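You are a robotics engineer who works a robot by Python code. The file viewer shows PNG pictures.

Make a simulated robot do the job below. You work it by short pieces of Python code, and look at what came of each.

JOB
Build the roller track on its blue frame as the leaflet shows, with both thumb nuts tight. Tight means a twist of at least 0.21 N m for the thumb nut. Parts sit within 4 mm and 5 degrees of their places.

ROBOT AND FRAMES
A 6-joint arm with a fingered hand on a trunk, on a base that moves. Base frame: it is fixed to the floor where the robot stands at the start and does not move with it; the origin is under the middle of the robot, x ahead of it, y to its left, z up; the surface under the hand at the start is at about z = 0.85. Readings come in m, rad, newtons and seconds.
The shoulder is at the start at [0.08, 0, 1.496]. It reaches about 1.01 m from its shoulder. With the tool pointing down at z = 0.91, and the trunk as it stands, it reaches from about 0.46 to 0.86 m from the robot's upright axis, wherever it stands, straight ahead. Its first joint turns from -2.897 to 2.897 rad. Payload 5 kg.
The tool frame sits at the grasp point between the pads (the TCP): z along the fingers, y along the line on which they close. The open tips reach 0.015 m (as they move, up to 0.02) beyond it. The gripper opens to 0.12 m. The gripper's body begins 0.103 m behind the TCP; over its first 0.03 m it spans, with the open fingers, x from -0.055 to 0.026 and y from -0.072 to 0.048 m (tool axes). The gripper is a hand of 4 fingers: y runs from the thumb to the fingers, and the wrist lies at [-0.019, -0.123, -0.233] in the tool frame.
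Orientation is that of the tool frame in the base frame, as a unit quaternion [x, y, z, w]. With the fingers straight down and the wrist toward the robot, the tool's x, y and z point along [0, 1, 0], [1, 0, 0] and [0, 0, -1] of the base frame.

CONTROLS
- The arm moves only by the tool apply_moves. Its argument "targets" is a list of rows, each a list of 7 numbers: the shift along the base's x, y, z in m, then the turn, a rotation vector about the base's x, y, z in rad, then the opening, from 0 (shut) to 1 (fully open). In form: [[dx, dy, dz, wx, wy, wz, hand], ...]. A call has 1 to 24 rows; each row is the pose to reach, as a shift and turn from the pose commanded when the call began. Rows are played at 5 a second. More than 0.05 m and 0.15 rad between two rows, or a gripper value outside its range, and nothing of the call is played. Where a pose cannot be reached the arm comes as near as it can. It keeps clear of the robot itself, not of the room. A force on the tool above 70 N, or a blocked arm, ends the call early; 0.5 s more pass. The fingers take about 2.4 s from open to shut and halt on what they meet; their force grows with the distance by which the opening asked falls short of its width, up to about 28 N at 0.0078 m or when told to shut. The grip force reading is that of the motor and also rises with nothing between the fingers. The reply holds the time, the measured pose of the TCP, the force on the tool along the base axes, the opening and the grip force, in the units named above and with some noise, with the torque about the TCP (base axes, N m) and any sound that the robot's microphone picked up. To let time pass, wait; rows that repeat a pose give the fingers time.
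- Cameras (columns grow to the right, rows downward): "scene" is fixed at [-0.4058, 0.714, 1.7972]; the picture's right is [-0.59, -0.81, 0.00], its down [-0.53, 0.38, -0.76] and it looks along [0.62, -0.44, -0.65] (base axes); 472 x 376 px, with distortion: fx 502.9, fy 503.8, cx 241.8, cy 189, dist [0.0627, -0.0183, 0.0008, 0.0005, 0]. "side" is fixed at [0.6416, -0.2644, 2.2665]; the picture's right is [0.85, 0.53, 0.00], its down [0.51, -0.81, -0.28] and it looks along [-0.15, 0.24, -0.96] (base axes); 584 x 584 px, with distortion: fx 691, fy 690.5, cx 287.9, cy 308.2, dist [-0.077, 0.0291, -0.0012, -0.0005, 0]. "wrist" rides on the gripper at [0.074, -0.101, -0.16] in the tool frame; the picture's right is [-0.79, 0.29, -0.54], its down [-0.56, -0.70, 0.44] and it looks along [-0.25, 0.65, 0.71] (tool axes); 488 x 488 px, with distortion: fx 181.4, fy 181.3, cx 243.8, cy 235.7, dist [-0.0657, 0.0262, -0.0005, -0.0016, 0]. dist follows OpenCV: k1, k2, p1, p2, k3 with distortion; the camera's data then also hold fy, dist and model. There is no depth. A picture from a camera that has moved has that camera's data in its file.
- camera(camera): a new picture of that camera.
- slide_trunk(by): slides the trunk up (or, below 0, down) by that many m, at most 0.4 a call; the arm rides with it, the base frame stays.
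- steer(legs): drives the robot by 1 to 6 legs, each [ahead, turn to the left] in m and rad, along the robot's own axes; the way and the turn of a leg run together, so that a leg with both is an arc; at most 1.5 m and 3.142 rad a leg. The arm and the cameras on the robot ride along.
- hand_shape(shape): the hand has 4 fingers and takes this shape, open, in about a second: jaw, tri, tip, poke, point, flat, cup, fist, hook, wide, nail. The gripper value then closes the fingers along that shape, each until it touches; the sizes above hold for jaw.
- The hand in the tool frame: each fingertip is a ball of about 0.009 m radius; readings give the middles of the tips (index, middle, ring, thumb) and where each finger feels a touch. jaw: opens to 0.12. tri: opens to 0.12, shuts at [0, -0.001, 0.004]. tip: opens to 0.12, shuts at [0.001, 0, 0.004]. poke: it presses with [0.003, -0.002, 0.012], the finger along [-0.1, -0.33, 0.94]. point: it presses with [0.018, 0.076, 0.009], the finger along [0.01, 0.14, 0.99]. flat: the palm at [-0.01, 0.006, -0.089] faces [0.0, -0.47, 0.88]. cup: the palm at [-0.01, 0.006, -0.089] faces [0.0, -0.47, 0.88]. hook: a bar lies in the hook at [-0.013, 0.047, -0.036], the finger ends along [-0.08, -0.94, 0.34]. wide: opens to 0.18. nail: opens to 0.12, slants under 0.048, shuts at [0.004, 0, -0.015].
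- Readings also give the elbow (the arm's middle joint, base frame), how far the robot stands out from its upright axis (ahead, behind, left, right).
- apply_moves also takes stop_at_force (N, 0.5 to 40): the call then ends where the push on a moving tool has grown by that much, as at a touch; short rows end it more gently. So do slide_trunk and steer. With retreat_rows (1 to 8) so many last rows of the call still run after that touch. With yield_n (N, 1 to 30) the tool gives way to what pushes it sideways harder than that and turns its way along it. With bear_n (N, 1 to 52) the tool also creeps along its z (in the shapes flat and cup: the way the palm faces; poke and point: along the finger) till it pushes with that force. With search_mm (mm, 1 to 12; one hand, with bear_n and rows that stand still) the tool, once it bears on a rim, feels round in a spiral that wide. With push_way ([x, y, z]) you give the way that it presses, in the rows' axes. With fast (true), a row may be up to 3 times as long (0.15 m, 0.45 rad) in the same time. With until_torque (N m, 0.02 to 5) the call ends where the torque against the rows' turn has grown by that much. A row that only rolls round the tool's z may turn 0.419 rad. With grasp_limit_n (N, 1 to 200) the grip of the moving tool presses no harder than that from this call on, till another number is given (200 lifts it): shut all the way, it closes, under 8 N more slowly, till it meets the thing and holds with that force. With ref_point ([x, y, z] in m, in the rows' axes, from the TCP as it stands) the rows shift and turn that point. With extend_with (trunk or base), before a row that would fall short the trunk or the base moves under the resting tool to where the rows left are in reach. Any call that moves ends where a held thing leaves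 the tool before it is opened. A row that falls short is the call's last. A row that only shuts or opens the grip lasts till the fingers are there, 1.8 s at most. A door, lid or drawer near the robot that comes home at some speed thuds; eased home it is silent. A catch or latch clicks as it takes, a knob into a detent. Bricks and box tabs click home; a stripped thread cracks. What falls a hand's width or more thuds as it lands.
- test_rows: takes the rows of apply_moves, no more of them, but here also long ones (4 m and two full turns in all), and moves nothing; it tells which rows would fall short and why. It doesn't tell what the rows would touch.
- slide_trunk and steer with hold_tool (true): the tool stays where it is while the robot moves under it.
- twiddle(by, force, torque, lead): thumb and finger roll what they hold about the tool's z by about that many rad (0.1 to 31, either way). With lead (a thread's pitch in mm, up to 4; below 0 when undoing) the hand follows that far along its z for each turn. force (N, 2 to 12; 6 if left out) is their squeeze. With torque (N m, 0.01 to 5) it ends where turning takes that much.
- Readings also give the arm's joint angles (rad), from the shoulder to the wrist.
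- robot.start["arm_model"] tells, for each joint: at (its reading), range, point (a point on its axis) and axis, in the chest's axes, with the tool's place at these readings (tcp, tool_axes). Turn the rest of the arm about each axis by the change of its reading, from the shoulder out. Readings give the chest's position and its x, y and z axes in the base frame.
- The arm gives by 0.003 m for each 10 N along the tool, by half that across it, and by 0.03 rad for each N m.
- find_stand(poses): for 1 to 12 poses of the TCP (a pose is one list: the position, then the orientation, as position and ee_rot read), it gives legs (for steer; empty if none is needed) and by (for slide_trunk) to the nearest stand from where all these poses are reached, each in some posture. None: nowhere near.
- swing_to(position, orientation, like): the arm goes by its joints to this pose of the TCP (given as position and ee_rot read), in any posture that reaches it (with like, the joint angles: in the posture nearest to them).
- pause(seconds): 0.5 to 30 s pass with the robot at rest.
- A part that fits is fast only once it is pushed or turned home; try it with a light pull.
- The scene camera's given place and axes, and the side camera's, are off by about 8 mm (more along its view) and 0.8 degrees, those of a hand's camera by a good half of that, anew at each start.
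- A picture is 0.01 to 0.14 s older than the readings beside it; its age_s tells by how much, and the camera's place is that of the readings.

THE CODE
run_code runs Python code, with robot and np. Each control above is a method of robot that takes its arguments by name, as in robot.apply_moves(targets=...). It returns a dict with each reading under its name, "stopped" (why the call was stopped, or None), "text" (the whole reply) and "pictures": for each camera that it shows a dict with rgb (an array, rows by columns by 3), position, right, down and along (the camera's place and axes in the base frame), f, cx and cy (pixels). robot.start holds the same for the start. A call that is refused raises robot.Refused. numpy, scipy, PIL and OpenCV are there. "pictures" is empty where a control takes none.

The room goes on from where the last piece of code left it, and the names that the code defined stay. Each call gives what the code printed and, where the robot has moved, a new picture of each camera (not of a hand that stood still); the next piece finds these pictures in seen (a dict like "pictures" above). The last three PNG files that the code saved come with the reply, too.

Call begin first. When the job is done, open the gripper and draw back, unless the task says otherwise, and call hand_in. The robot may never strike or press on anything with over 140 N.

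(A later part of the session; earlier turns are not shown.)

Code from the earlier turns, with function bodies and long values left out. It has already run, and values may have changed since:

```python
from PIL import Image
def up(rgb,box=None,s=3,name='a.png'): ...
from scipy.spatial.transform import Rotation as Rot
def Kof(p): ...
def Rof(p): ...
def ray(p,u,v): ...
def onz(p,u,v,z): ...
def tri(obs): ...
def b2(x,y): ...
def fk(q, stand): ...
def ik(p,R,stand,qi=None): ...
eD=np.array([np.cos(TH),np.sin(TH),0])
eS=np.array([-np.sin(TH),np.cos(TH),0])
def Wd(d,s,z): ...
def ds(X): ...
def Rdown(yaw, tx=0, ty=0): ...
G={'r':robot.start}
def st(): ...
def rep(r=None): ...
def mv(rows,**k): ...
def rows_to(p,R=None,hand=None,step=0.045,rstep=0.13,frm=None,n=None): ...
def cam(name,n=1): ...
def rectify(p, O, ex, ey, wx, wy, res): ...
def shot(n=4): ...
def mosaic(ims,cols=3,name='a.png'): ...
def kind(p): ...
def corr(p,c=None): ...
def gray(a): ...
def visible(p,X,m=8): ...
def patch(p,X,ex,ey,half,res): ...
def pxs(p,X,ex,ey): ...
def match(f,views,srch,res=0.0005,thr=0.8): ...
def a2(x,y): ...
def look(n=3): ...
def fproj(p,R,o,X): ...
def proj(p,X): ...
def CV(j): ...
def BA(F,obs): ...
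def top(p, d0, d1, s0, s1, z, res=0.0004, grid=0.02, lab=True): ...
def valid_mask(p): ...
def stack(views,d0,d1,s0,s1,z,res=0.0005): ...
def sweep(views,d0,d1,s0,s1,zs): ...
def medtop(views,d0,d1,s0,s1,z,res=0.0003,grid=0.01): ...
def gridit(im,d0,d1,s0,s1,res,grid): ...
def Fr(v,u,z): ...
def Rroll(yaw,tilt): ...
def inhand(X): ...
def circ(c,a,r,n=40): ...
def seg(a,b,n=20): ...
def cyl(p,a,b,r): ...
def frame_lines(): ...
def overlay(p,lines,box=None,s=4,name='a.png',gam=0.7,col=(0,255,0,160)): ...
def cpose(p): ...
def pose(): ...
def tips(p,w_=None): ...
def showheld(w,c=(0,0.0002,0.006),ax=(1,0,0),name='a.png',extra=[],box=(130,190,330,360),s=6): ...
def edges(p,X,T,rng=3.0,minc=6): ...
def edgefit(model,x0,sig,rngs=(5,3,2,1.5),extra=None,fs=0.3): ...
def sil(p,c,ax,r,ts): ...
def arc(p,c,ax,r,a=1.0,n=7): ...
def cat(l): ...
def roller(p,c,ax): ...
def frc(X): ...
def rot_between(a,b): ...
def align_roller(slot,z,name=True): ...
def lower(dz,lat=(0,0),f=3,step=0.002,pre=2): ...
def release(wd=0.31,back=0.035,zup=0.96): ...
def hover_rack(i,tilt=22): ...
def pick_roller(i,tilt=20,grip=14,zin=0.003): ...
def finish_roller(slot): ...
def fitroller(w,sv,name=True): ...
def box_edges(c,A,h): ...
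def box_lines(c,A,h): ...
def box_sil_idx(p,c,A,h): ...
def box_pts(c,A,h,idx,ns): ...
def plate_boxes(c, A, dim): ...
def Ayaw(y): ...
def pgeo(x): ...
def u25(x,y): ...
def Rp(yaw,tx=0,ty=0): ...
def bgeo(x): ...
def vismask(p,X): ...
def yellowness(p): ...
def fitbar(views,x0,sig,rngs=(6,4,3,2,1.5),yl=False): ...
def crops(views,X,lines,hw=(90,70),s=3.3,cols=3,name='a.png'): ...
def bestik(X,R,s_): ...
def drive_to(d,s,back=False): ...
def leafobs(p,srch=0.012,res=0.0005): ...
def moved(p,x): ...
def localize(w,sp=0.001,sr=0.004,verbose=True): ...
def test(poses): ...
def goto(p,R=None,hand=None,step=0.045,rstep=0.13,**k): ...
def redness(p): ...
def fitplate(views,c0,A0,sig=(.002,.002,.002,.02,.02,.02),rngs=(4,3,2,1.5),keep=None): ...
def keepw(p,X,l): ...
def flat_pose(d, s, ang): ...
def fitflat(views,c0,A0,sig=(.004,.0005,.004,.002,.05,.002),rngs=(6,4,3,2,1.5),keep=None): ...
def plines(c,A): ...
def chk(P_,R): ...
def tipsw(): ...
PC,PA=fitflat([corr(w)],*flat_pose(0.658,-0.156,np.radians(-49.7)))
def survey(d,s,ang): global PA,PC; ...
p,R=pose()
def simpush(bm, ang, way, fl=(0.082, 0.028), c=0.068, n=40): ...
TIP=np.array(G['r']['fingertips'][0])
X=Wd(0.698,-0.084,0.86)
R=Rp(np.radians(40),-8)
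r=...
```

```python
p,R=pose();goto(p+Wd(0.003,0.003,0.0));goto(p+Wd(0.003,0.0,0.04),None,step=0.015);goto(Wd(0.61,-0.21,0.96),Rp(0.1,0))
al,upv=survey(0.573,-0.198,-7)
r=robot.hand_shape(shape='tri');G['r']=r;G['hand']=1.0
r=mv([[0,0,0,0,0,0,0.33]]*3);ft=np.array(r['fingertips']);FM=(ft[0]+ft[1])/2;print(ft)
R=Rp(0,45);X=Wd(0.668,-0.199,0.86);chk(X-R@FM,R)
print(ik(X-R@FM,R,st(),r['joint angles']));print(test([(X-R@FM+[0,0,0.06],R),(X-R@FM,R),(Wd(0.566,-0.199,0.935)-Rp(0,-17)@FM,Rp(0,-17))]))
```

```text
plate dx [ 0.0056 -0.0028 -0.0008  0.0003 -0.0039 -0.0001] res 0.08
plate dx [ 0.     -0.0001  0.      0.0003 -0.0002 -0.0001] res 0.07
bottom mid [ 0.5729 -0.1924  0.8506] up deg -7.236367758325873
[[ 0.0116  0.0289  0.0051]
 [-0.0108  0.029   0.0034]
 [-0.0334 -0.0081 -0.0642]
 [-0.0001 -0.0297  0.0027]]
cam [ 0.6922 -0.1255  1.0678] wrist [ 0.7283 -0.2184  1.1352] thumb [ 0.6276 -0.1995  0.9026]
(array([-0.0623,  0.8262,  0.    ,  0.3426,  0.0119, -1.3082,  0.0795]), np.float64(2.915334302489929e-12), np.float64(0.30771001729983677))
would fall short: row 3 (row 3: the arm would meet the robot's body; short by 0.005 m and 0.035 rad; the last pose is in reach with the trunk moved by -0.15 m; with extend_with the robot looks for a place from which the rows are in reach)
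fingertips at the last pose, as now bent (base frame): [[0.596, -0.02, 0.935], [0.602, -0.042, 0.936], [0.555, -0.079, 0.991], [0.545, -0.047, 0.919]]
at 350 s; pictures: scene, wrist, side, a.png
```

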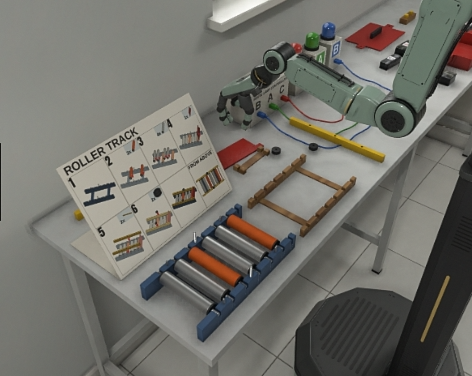

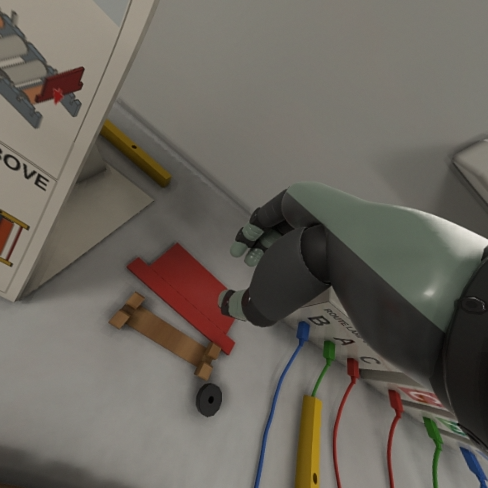

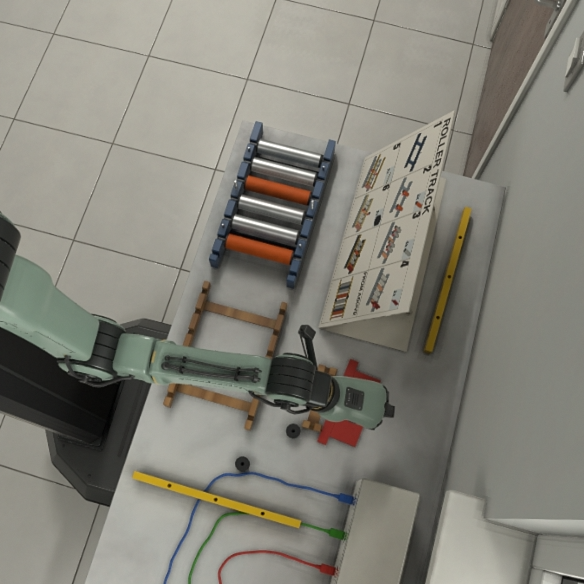

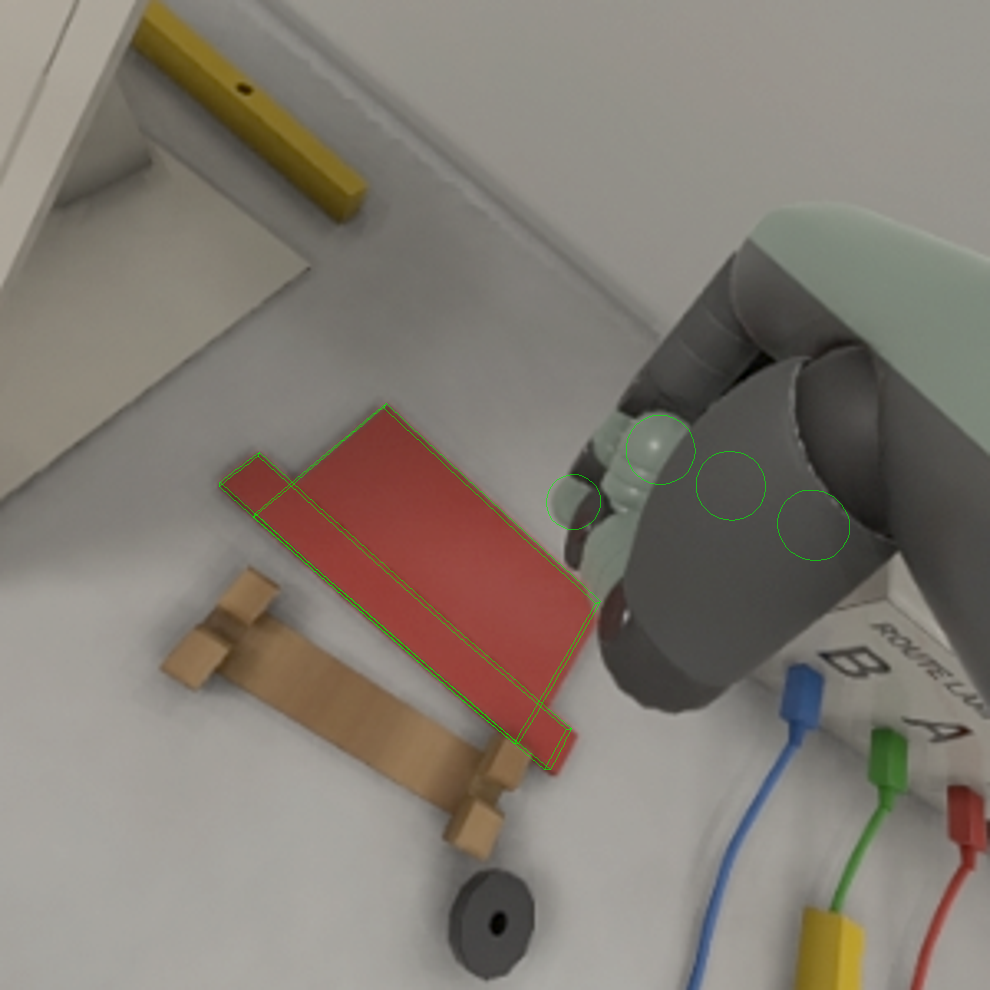

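```python
r=robot.slide_trunk(by=-0.11,hold_tool=True);G['r']=r;rep()
R=Rp(0,45);X=Wd(0.668,-0.199,0.86)
print(test([(X-R@FM+[0,0,0.06],R),(X-R@FM,R),(Wd(0.566,-0.199,0.935)-Rp(0,-12)@FM,Rp(0,-12))]))
goto(X-R@FM+[0,0,0.05],R,step=0.03);goto(X-R@FM+[0,0,0.012],R,step=0.008,stop_at_force=3)
r=lower(0.018,f=2.5,step=0.0015);print(r.get('touch'),r['fingertips'],tipsw())
h=G['hand']
r=mv([np.r_[Wd(-0.002*(i+1),0,0.0004),0,0,0,h] for i in range(16)],stop_at_force=4);rep();print(r.get('touch'),tipsw())
Image.fromarray(top(corr(cam('side',2)),0.48,0.86,-0.42,0.02,0.855)).save('b.png')
```

```text
t 351.7 stop None dsz [ 0.613  -0.2088  0.9613] F(dsz) [-0.5  0.6  0. ] M [ 0.   -0.02 -0.01] w 0.0394 g 0.2 q [-0.058, 0.096, 0.0, 2.046, 0.012, -1.492, -0.012]
every row is in reach
fingertips at the last pose, as now bent (base frame): [[0.595, -0.021, 0.933], [0.602, -0.042, 0.935], [0.56, -0.077, 0.994], [0.543, -0.047, 0.922]]
t 357.8 stop stopped in row 8: the force on the tool changed by as much as was asked; the commanded pose now lies on the row's line, as far along as the tool got dsz [ 0.6508 -0.2005  0.8854] F(dsz) [0.1 0.9 1.8] M [-0.   -0.05  0.01] w 0.0388 g 0.1 q [-0.061, 0.661, 0.0, 0.998, 0.01, -1.798, 0.091]
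[None, [-0.0111, 0.0516, -0.0001], None, None] [[0.0112, 0.0279, 0.0052], [-0.011, 0.0274, 0.0052], [-0.0334, -0.0081, -0.0642], [0.0001, -0.0297, 0.004]] [[ 0.6668 -0.1896  0.8624]
 [ 0.6664 -0.2118  0.8628]
 [ 0.6901 -0.2343  0.937 ]
 [ 0.6269 -0.2005  0.904 ]]
t 361.1 stop stopped in row 14: the force on the tool changed by as much as was asked; the commanded pose now lies on the row's line, as far along as the tool got dsz [ 0.6278 -0.1998  0.8875] F(dsz) [ 3.5 -0.2  0.3] M [ 0.03 -0.1  -0.04] w 0.0396 g 0.1 q [-0.063, 0.585, 0.0, 1.14, 0.012, -1.859, 0.098]
[[0.0173, 0.0307, 0.0148], None, None, None] [[ 0.6464 -0.1888  0.863 ]
 [ 0.6454 -0.2114  0.8638]
 [ 0.6674 -0.2338  0.9385]
 [ 0.6044 -0.1998  0.9053]]
at 361 s; pictures: scene, wrist, side, b.png
```

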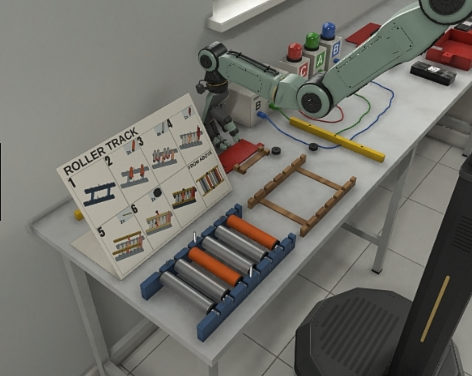

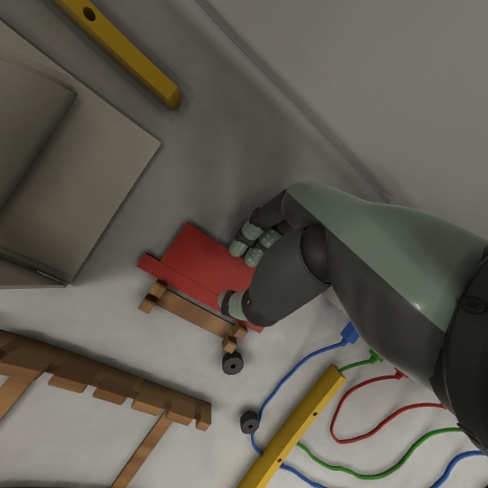

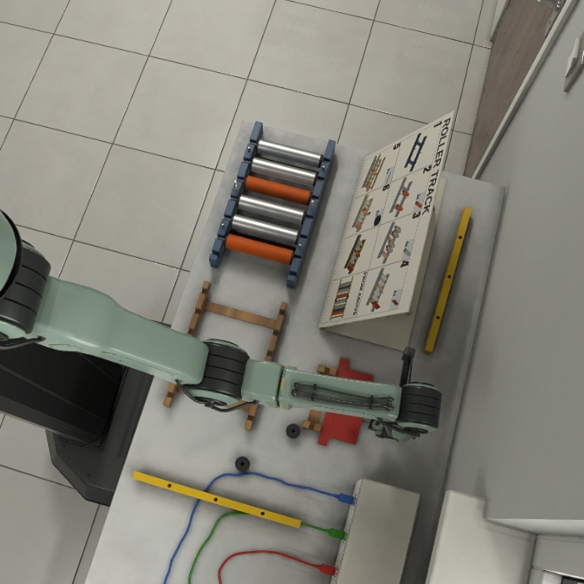

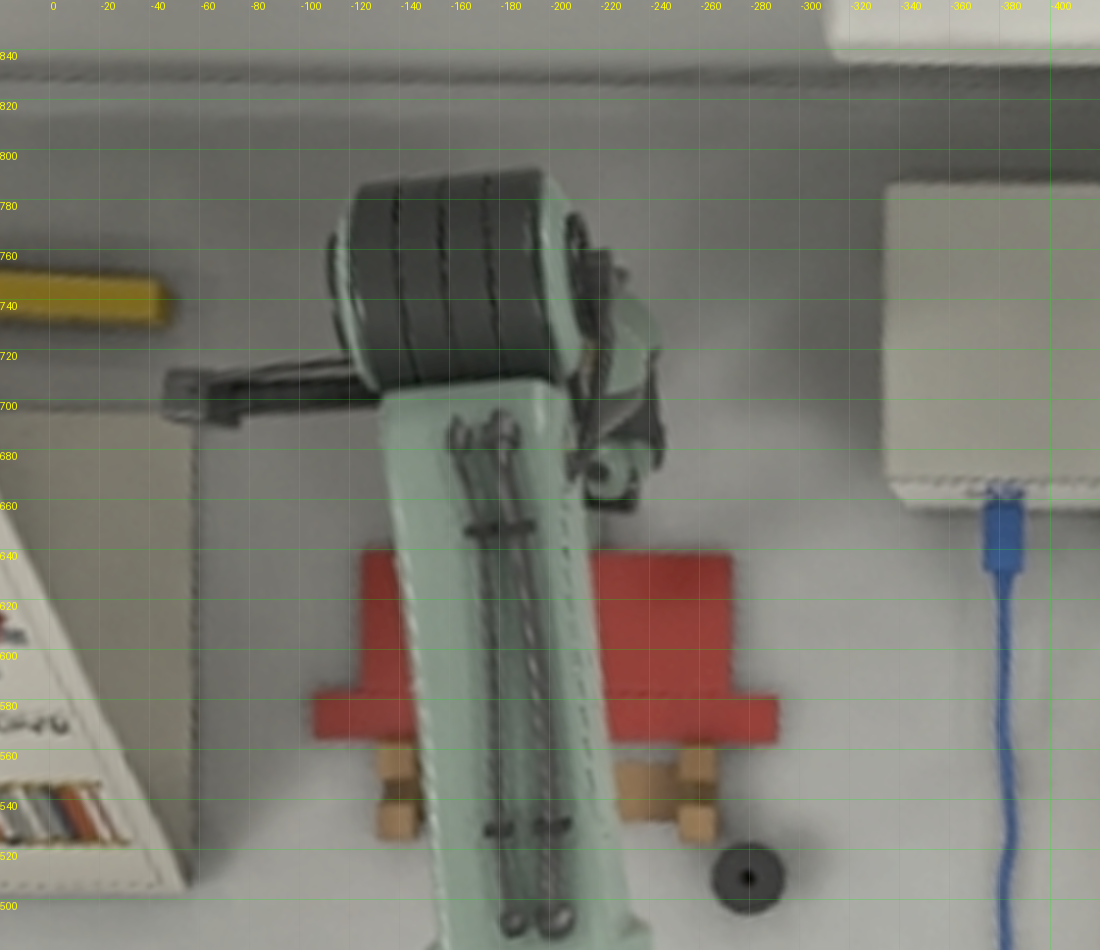

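```python
p,R=pose();goto(p+Wd(0.008,0,0));goto(p+Wd(0.008,0,0.045),None,step=0.02)
r=robot.hand_shape(shape='tip');G['r']=r;G['hand']=1.0
r=mv([[0,0,0,0,0,0,0.33]]*3);ft=np.array(r['fingertips']);FM=ft[0];print(ft)
R=Rp(0,48);X=Wd(0.657,-0.198,0.86)
goto(X-R@FM+[0,0,0.012],R,step=0.008,stop_at_force=3)
r=lower(0.018,f=2.5,step=0.0015);print(r.get('touch'),r['fingertips'],tipsw())
h=G['hand']
r=mv([np.r_[Wd(-0.001*(i+1),0,0.0002),0,0,0,h] for i in range(16)],stop_at_force=5);rep();print(r.get('touch'),r['fingertips'],tipsw())
r=robot.pause(seconds=1);G['r']=r;print(r['text'])
```

```text
[[ 0.0002  0.0295  0.0052]
 [-0.0119 -0.0036 -0.0562]
 [-0.0334 -0.0081 -0.0642]
 [-0.0002 -0.0302  0.0023]]
t 371.3 stop stopped in row 12: the force on the tool changed by as much as was asked; the commanded pose now lies on the row's line, as far along as the tool got dsz [ 0.6393 -0.1987  0.8828] F(dsz) [ 0.6 -0.5  1.3] M [ 0.03 -0.07  0.06] w 0.0401 g 0.1 q [-0.065, 0.672, 0.0, 0.958, 0.017, -1.817, 0.086]
[[0.0044, 0.035, 0.0095], None, None, None] [[0.0013, 0.0288, 0.0047], [-0.0119, -0.0036, -0.0562], [-0.0334, -0.0081, -0.0642], [-0.0002, -0.0302, 0.0023]] [[ 0.6569 -0.1966  0.8577]
 [ 0.6803 -0.2098  0.9226]
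 [ 0.6833 -0.2313  0.9313]
 [ 0.619  -0.1983  0.903 ]]
t 374.7 stop stopped in row 15: the force on the tool changed by as much as was asked; the commanded pose now lies on the row's line, as far along as the tool got dsz [ 0.6299 -0.1999  0.8837] F(dsz) [ 2.  -0.6  1.4] M [-0.03 -0.04 -0.05] w 0.0405 g 0.1 q [-0.066, 0.628, 0.0, 1.042, 0.016, -1.85, 0.089]
[[0.001, 0.0274, 0.0134], None, None, None] [[0.0003, 0.0298, 0.0051], [-0.0117, -0.0032, -0.0563], [-0.0334, -0.0081, -0.0642], [-0.0002, -0.0302, 0.0023]] [[ 0.6464 -0.1974  0.8589]
 [ 0.6693 -0.2094  0.9247]
 [ 0.6718 -0.2311  0.9337]
 [ 0.6078 -0.1981  0.9049]]
clock: 375.7
position: [0.6612, -0.0111, 0.8849]
ee_rot: [0.546, 0.736, -0.322, -0.239]
contact_force: [3.0, 0.9, 3.1]
mean force: [1.11, 0.1, 1.78]
moment: [0.03, -0.14, 0.01]
width: 0.038
grip_force: 0.2
shape: tip
fingertips: [[0.0002, 0.0276, 0.005], [-0.0117, -0.0032, -0.0563], [-0.0334, -0.0081, -0.0642], [-0.0002, -0.0302, 0.0023]]
touch: [[0.0017, 0.0301, 0.0145], -, -, -]
joint angles: [-0.065, 0.63, 0.0, 1.037, 0.017, -1.847, 0.087]
elbow: [0.4325, -0.1309, 1.1398]
trunk travel left (down, up): [-0.723, 0.117]
robot x, y, heading: [0.1023, -0.2516, 0.309]
stands out: [0.74, 0.296, 0.338, 0.338]
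chest position: [0.1043, -0.2538, 1.4433]
chest axes: [[0.9521, 0.3059, 0.0], [-0.3059, 0.9521, 0.0], [0.0, 0.0, 1.0]]
at 376 s; pictures: scene, wrist, side
```

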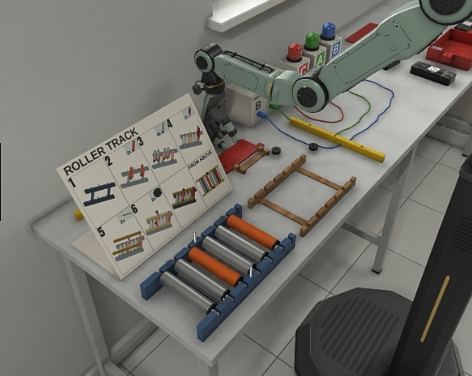

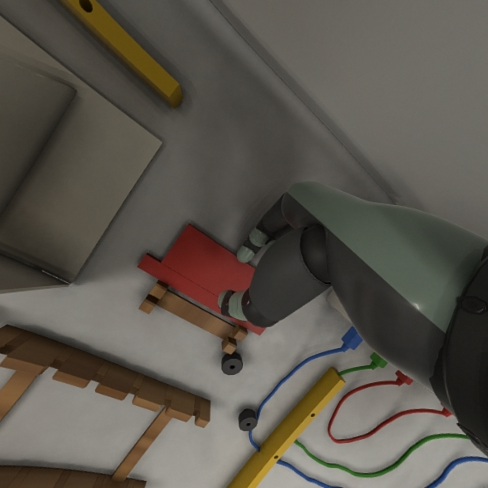

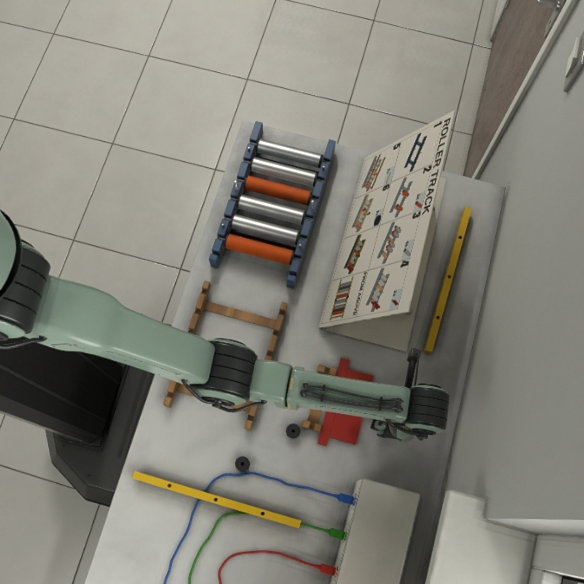

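```python
def ballpath(th,pre):
    t=np.radians(th);rel=min(th,25)
    piv=np.array([0.003*np.sin(t),0.003*np.cos(t)]);n=0.0055-0.0035*rel/25
    return piv+(0.0834-pre)*np.array([np.cos(t),np.sin(t)])+n*np.array([-np.sin(t),np.cos(t)]),np.radians(th-rel)
def fliprows(th0,pre0,steps):
    b0,r0=ballpath(th0,pre0);rows=[]
    for th,pre in steps:
        b,r_=ballpath(th,pre);rows.append(np.r_[Wd(b[0]-b0[0],0,b[1]-b0[1]),-eS*(r_-r0),G['hand']])
    return rows
P_,R=pose();FM=np.array([0.0002,0.029,0.005])
rows=fliprows(0,0,[(0,0.001),(0,0.002),(4,0.002),(10,0.002),(16,0.002),(22,0.002),(28,0.002),(34,0.002)])
print(np.array(rows)[-1], (Rot.from_rotvec(rows[-1][3:6]).as_matrix()@R)[:,2]@eD, R[:,2]@eD)
r=mv(rows,ref_point=(R@FM).tolist());print(r['text']);print(tipsw())
def two(X,hw=45,s=9):
    c_=corr(cam('scene',2));uv=proj(c_,X)[0].astype(int)
    a=overlay(c_,[],(uv[0]-hw,uv[1]-hw,uv[0]+hw,uv[1]+hw),900/(2*hw),None);b=overlay(corr(cam('wrist',2)),[],(120,180,320,380),4.5,None);mosaic([a,b],2)
two(Wd(0.6,-0.2,0.88))
```

```text
[-0.0147 -0.0044  0.0412  0.0446 -0.1506 -0.      0.33  ] -0.6197877856610531 -0.7349219658792636
clock: 377.8
position: [0.641, -0.0163, 0.9197]
ee_rot: [0.565, 0.756, -0.265, -0.197]
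contact_force: [-0.1, -0.1, -0.3]
moment: [0.01, 0.0, 0.01]
width: 0.0416
grip_force: 0.1
shape: tip
fingertips: [[-0.0006, 0.0286, 0.0051], [-0.011, -0.0055, -0.0555], [-0.0334, -0.0081, -0.0642], [-0.0002, -0.0302, 0.0023]]
joint angles: [-0.075, 0.478, 0.0, 1.438, 0.002, -1.946, 0.098]
elbow: [0.3883, -0.1438, 1.0998]
joints allow a turn about the tool's z of: [0.349, -1.396]
trunk travel left (down, up): [-0.723, 0.117]
robot x, y, heading: [0.1023, -0.2516, 0.309]
stands out: [0.689, 0.296, 0.338, 0.338]
chest position: [0.104, -0.2547, 1.4441]
chest axes: [[0.9521, 0.3059, 0.0003], [-0.3059, 0.9521, 0.0], [-0.0003, -0.0001, 1.0]]
[[ 0.6294 -0.1985  0.8984]
 [ 0.6406 -0.2089  0.967 ]
 [ 0.6441 -0.2313  0.9754]
 [ 0.5852 -0.1982  0.9373]]
at 378 s; pictures: scene, wrist, side, a.png
```

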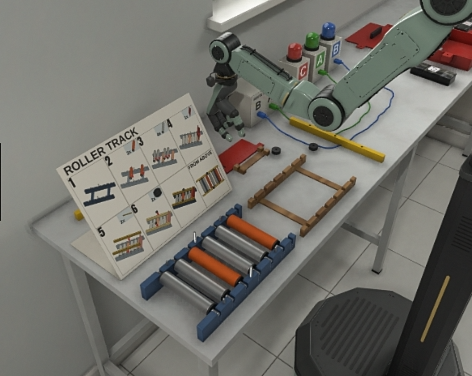

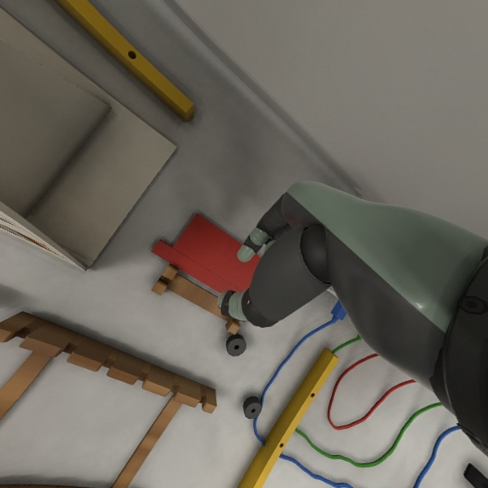

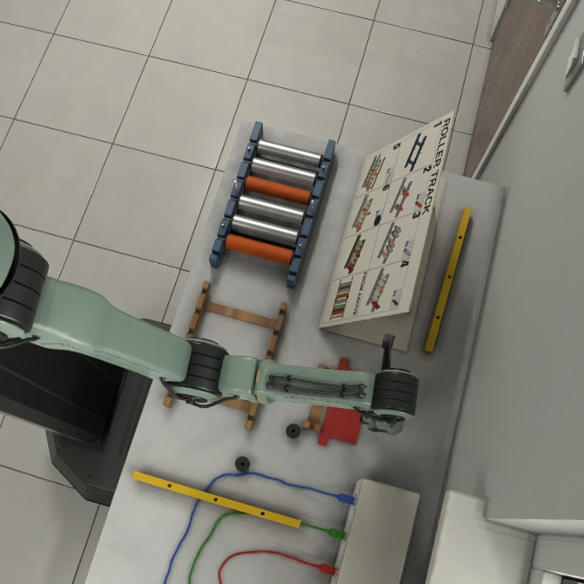

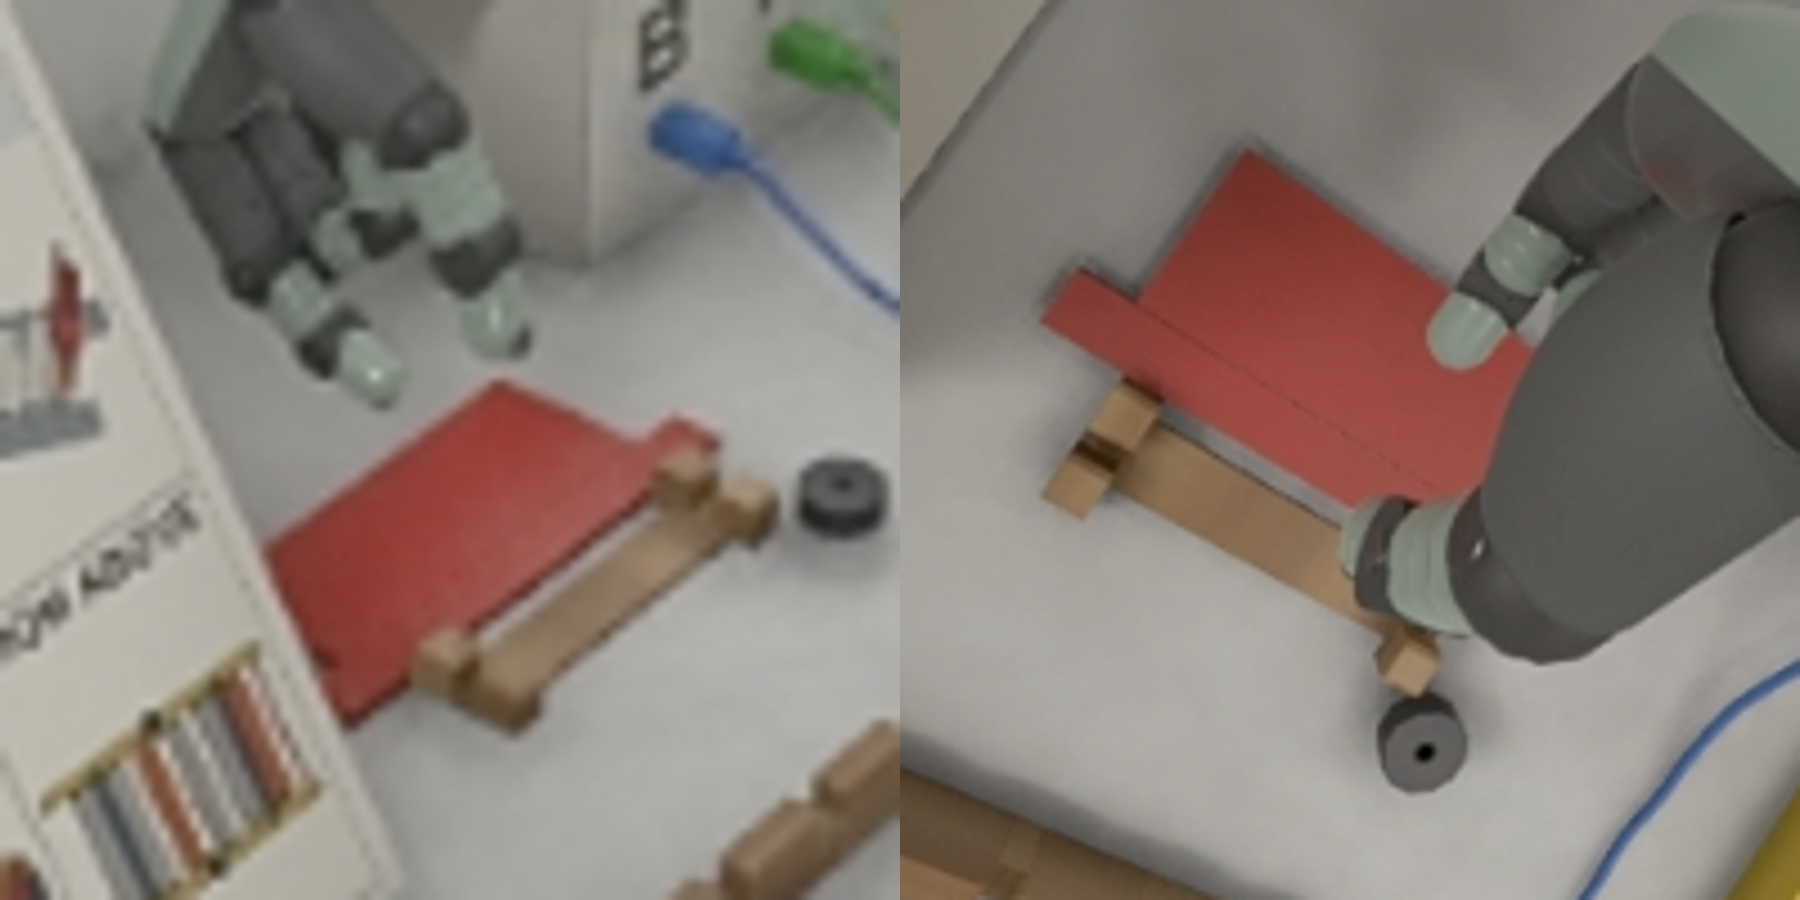

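```python
R=Rp(0,42);X=Wd(0.656,-0.198,0.86)
goto(X-R@FM+[0,0,0.03],R,step=0.02);goto(X-R@FM+[0,0,0.008],R,step=0.008,stop_at_force=3)
r=lower(0.014,f=2.5,step=0.001);print(r.get('touch'),tipsw()[0])
h=G['hand']
def stepinfo(dv,n=3):
    r=mv([np.r_[dv,0,0,0,G['hand']]]*n);P_,R=pose();t=r.get('touch');f=np.array(r['fingertips'][0])
    print('F',ds(r['mean force'] if 'mean force' in r else r['contact_force']).round(1),'tip',tipsw()[0],'touch rel',None if not t or not t[0] else (ds(R@(np.array(t[0])-f))*1000).round(1));return r
stepinfo(Wd(0,0,0))
for i in range(12):
    r=stepinfo(Wd(-0.0012,0,0))
    if ds(r['mean force'])[0]>4: break
```

```text
t 382.7 stop stopped in row 11: the force on the tool changed by as much as was asked; the commanded pose now lies on the row's line, as far along as the tool got dsz [ 0.6382 -0.1985  0.8807] F(dsz) [-0.2 -0.2  2.2] M [ 0.01 -0.03  0.  ] w 0.0387 g 0.0 q [-0.068, 0.583, 0.0, 1.134, 0.007, -1.805, 0.089]
[[0.0034, 0.03, 0.0156], None, None, None] [ 0.6557 -0.1984  0.8585]
F [-0.3 -0.3  2.4] tip [ 0.6564 -0.1978  0.8594] touch rel [ -5.6   3.5 -10.4]
F [ 1.  -0.4  3.3] tip [ 0.6569 -0.1985  0.8581] touch rel [-5.9  4.  -9. ]
F [ 1.2 -0.3  3.2] tip [ 0.6564 -0.1977  0.8582] touch rel [ -5.2   3.8 -10.1]
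F [ 0.7 -0.1  3.1] tip [ 0.6554 -0.1975  0.8583] touch rel [-5.8  4.3 -8. ]
F [1.4 0.2 4.4] tip [ 0.6531 -0.197   0.8593] touch rel [ -6.8   3.7 -10.2]
F [1.  0.3 3. ] tip [ 0.6534 -0.1979  0.8589] touch rel [-5.9  4.2 -7.8]
F [ 0.7 -0.3  2.2] tip [ 0.651  -0.1979  0.8585] touch rel [-5.2  3.8 -9.1]
F [ 0.9 -0.2  3.4] tip [ 0.6489 -0.1967  0.8605] touch rel [ -5.2   3.2 -10.1]
F [1.3 0.4 3.5] tip [ 0.6463 -0.1974  0.8572] touch rel [-4.9  2.6 -8.6]
F [ 1.5 -0.1  4.2] tip [ 0.6456 -0.1971  0.8585] touch rel [-5.9  2.7 -7.6]
F [2.6 0.2 3.9] tip [ 0.6453 -0.1959  0.8584] touch rel [-6.   3.2 -7.5]
F [2.1 0.5 3.5] tip [ 0.6456 -0.1981  0.8585] touch rel [-6.6  2.6 -7.1]
F [ 4.3 -0.1  4.2] tip [ 0.6455 -0.1992  0.8594] touch rel [-5.9  3.1 -5.8]
at 393 s; pictures: scene, wrist, side
```

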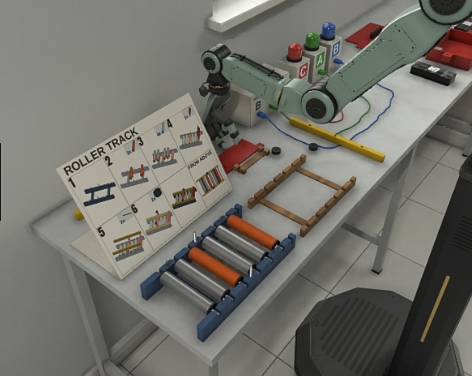

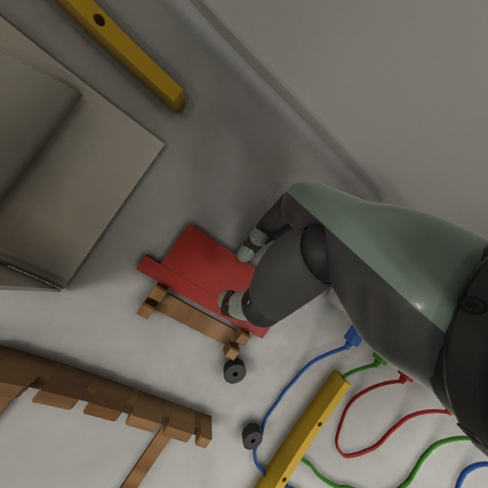

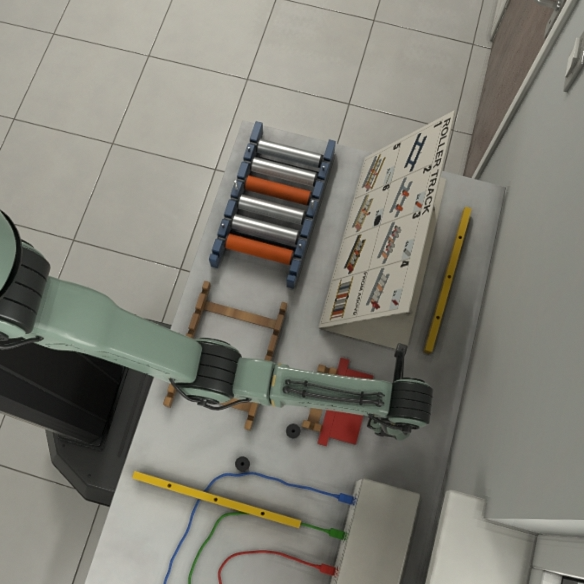

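```python
r=stepinfo(Wd(-0.002,0,0));r=stepinfo(Wd(-0.0015,0,0))
P_,R=pose()
rows=fliprows(0,0,[(2,0),(5,0),(9,0),(13,0),(16,0),(16,0)])
r=mv(rows,ref_point=(R@FM).tolist());print(r['text']);print(tipsw())
two(Wd(0.6,-0.2,0.88))
```

```text
F [7.  0.2 3.9] tip [ 0.6442 -0.1976  0.8597] touch rel [-6.4  0.7 -5.5]
F [8.4 0.1 4.7] tip [ 0.6446 -0.1973  0.8611] touch rel [-6.6  0.8 -4.8]
clock: 396.7
position: [0.653, -0.0144, 0.9037]
ee_rot: [0.561, 0.75, -0.28, -0.21]
contact_force: [10.1, 3.0, 0.3]
moment: [0.1, -0.36, -0.04]
width: 0.0421
grip_force: 0.1
shape: tip
fingertips: [[-0.0004, 0.0299, 0.0044], [-0.0116, -0.0048, -0.0555], [-0.0334, -0.0081, -0.0642], [-0.0002, -0.0302, 0.0023]]
touch: [[0.0029, 0.0327, 0.0147], -, -, -]
joint angles: [-0.072, 0.527, 0.0, 1.3, 0.007, -1.895, 0.098]
elbow: [0.4039, -0.1439, 1.1097]
joints allow a turn about the tool's z of: [0.698, -1.222]
trunk travel left (down, up): [-0.723, 0.117]
robot x, y, heading: [0.1023, -0.2516, 0.309]
stands out: [0.705, 0.296, 0.338, 0.338]
chest position: [0.105, -0.2553, 1.4436]
chest axes: [[0.9521, 0.3058, -0.0012], [-0.3058, 0.9521, 0.0001], [0.0012, 0.0003, 1.0]]
[[ 0.6431 -0.1995  0.8796]
 [ 0.6563 -0.2108  0.9476]
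 [ 0.6596 -0.2326  0.9563]
 [ 0.5992 -0.1994  0.9207]]
at 397 s; pictures: scene, wrist, side, a.png
```

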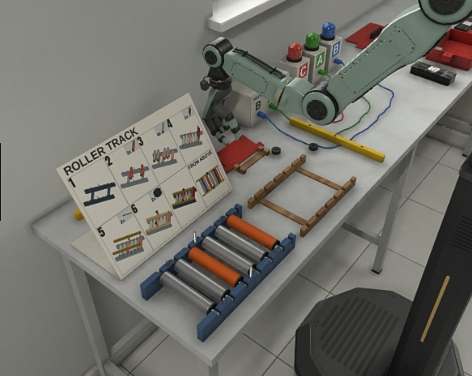

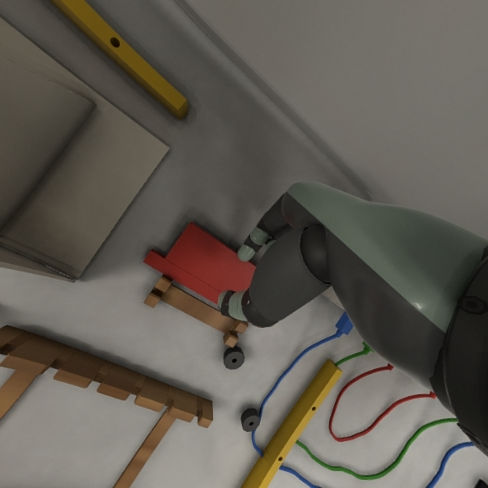

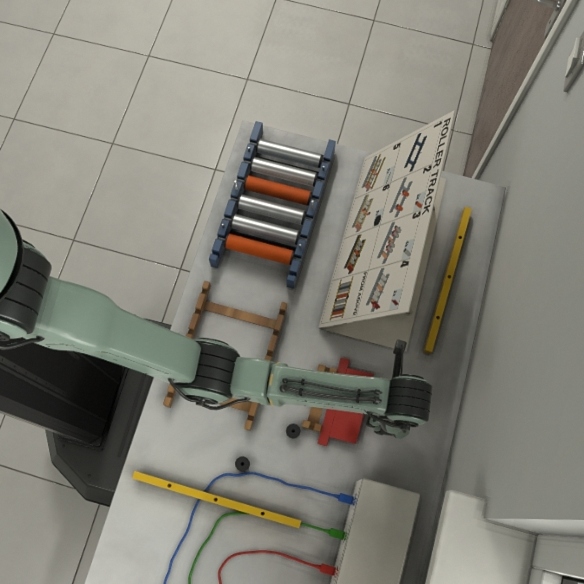

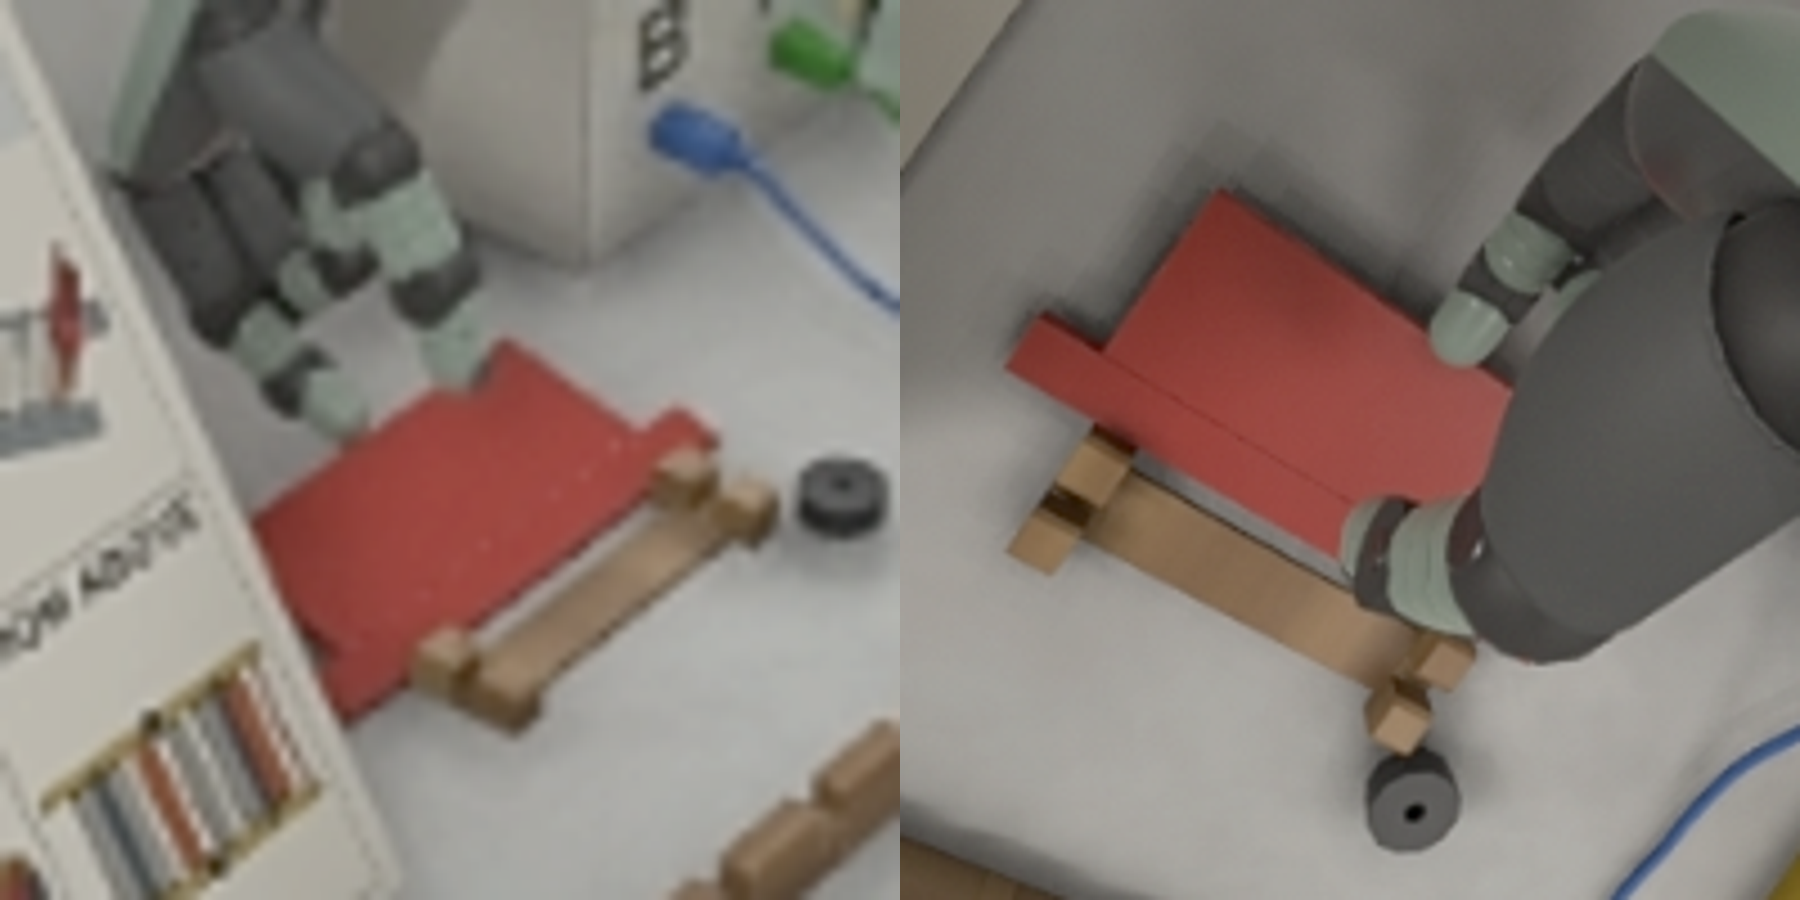

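```python
NAIL=np.array([0.0005,0.0327,0.0147]);PIV=np.array([0.5635,0.853])
def nailstate():
    P_,R=pose();n=ds(P_+R@NAIL);v=np.array([n[0],n[2]])-PIV
    return np.degrees(np.arctan2(v[1],v[0])),np.linalg.norm(v),n,np.degrees(np.arctan2(-(R[:,2]@eD),-R[2,2]))
def arcrows(th0,th1,r0,r1,dtx,n):
    def pt(th,r):
        t=np.radians(th);return np.array([0.003*np.sin(t),0.003*np.cos(t)])+r*np.array([np.cos(t),np.sin(t)])
    rows=[]
    for i in range(n):
        f=(i+1)/n;b=pt(th0+(th1-th0)*f,r0+(r1-r0)*f)-pt(th0,r0)
        rows.append(np.r_[Wd(b[0],0,b[1]),eS*np.radians(dtx)*f,G['hand']])
    return rows
th,rr,n,tx=nailstate();print(th,rr,n,tx)
P_,R=pose()
r=mv(arcrows(th,55,0.0725,0.073,-17,11),ref_point=(R@NAIL).tolist());print(r['text']);print(nailstate(),ds(r['contact_force']))
two(Wd(0.6,-0.2,0.88))
```

```text
12.80234759768848 0.07685052642683603 [ 0.6384 -0.1986  0.87  ] 41.10134909345216
clock: 399.4
position: [0.616, -0.0228, 0.9422]
ee_rot: [0.587, 0.783, -0.165, -0.124]
contact_force: [5.2, 3.1, 8.5]
moment: [0.13, -0.36, 0.01]
width: 0.0369
grip_force: 0.0
shape: tip
fingertips: [[0.001, 0.0286, 0.0064], [-0.0116, -0.0048, -0.0555], [-0.0334, -0.0081, -0.0642], [-0.0002, -0.0302, 0.0023]]
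touch: [[0.0041, 0.0317, 0.0163], -, -, -]
joint angles: [-0.098, 0.284, 0.0, 1.827, -0.03, -1.883, 0.11]
elbow: [0.3192, -0.1697, 1.0627]
joints allow a turn about the tool's z of: [0.524, -1.222]
trunk travel left (down, up): [-0.723, 0.117]
robot x, y, heading: [0.1023, -0.2516, 0.309]
stands out: [0.648, 0.296, 0.338, 0.338]
chest position: [0.1037, -0.2549, 1.4437]
chest axes: [[0.952, 0.306, 0.0001], [-0.306, 0.952, -0.0001], [-0.0001, 0.0001, 1.0]]
(np.float64(54.42498553676907), np.float64(0.0775311926393898), array([ 0.6086, -0.197 ,  0.9161]), np.float64(23.92223618066683)) [5.8663 1.4955 8.5   ]
at 399 s; pictures: scene, wrist, side, a.png
```

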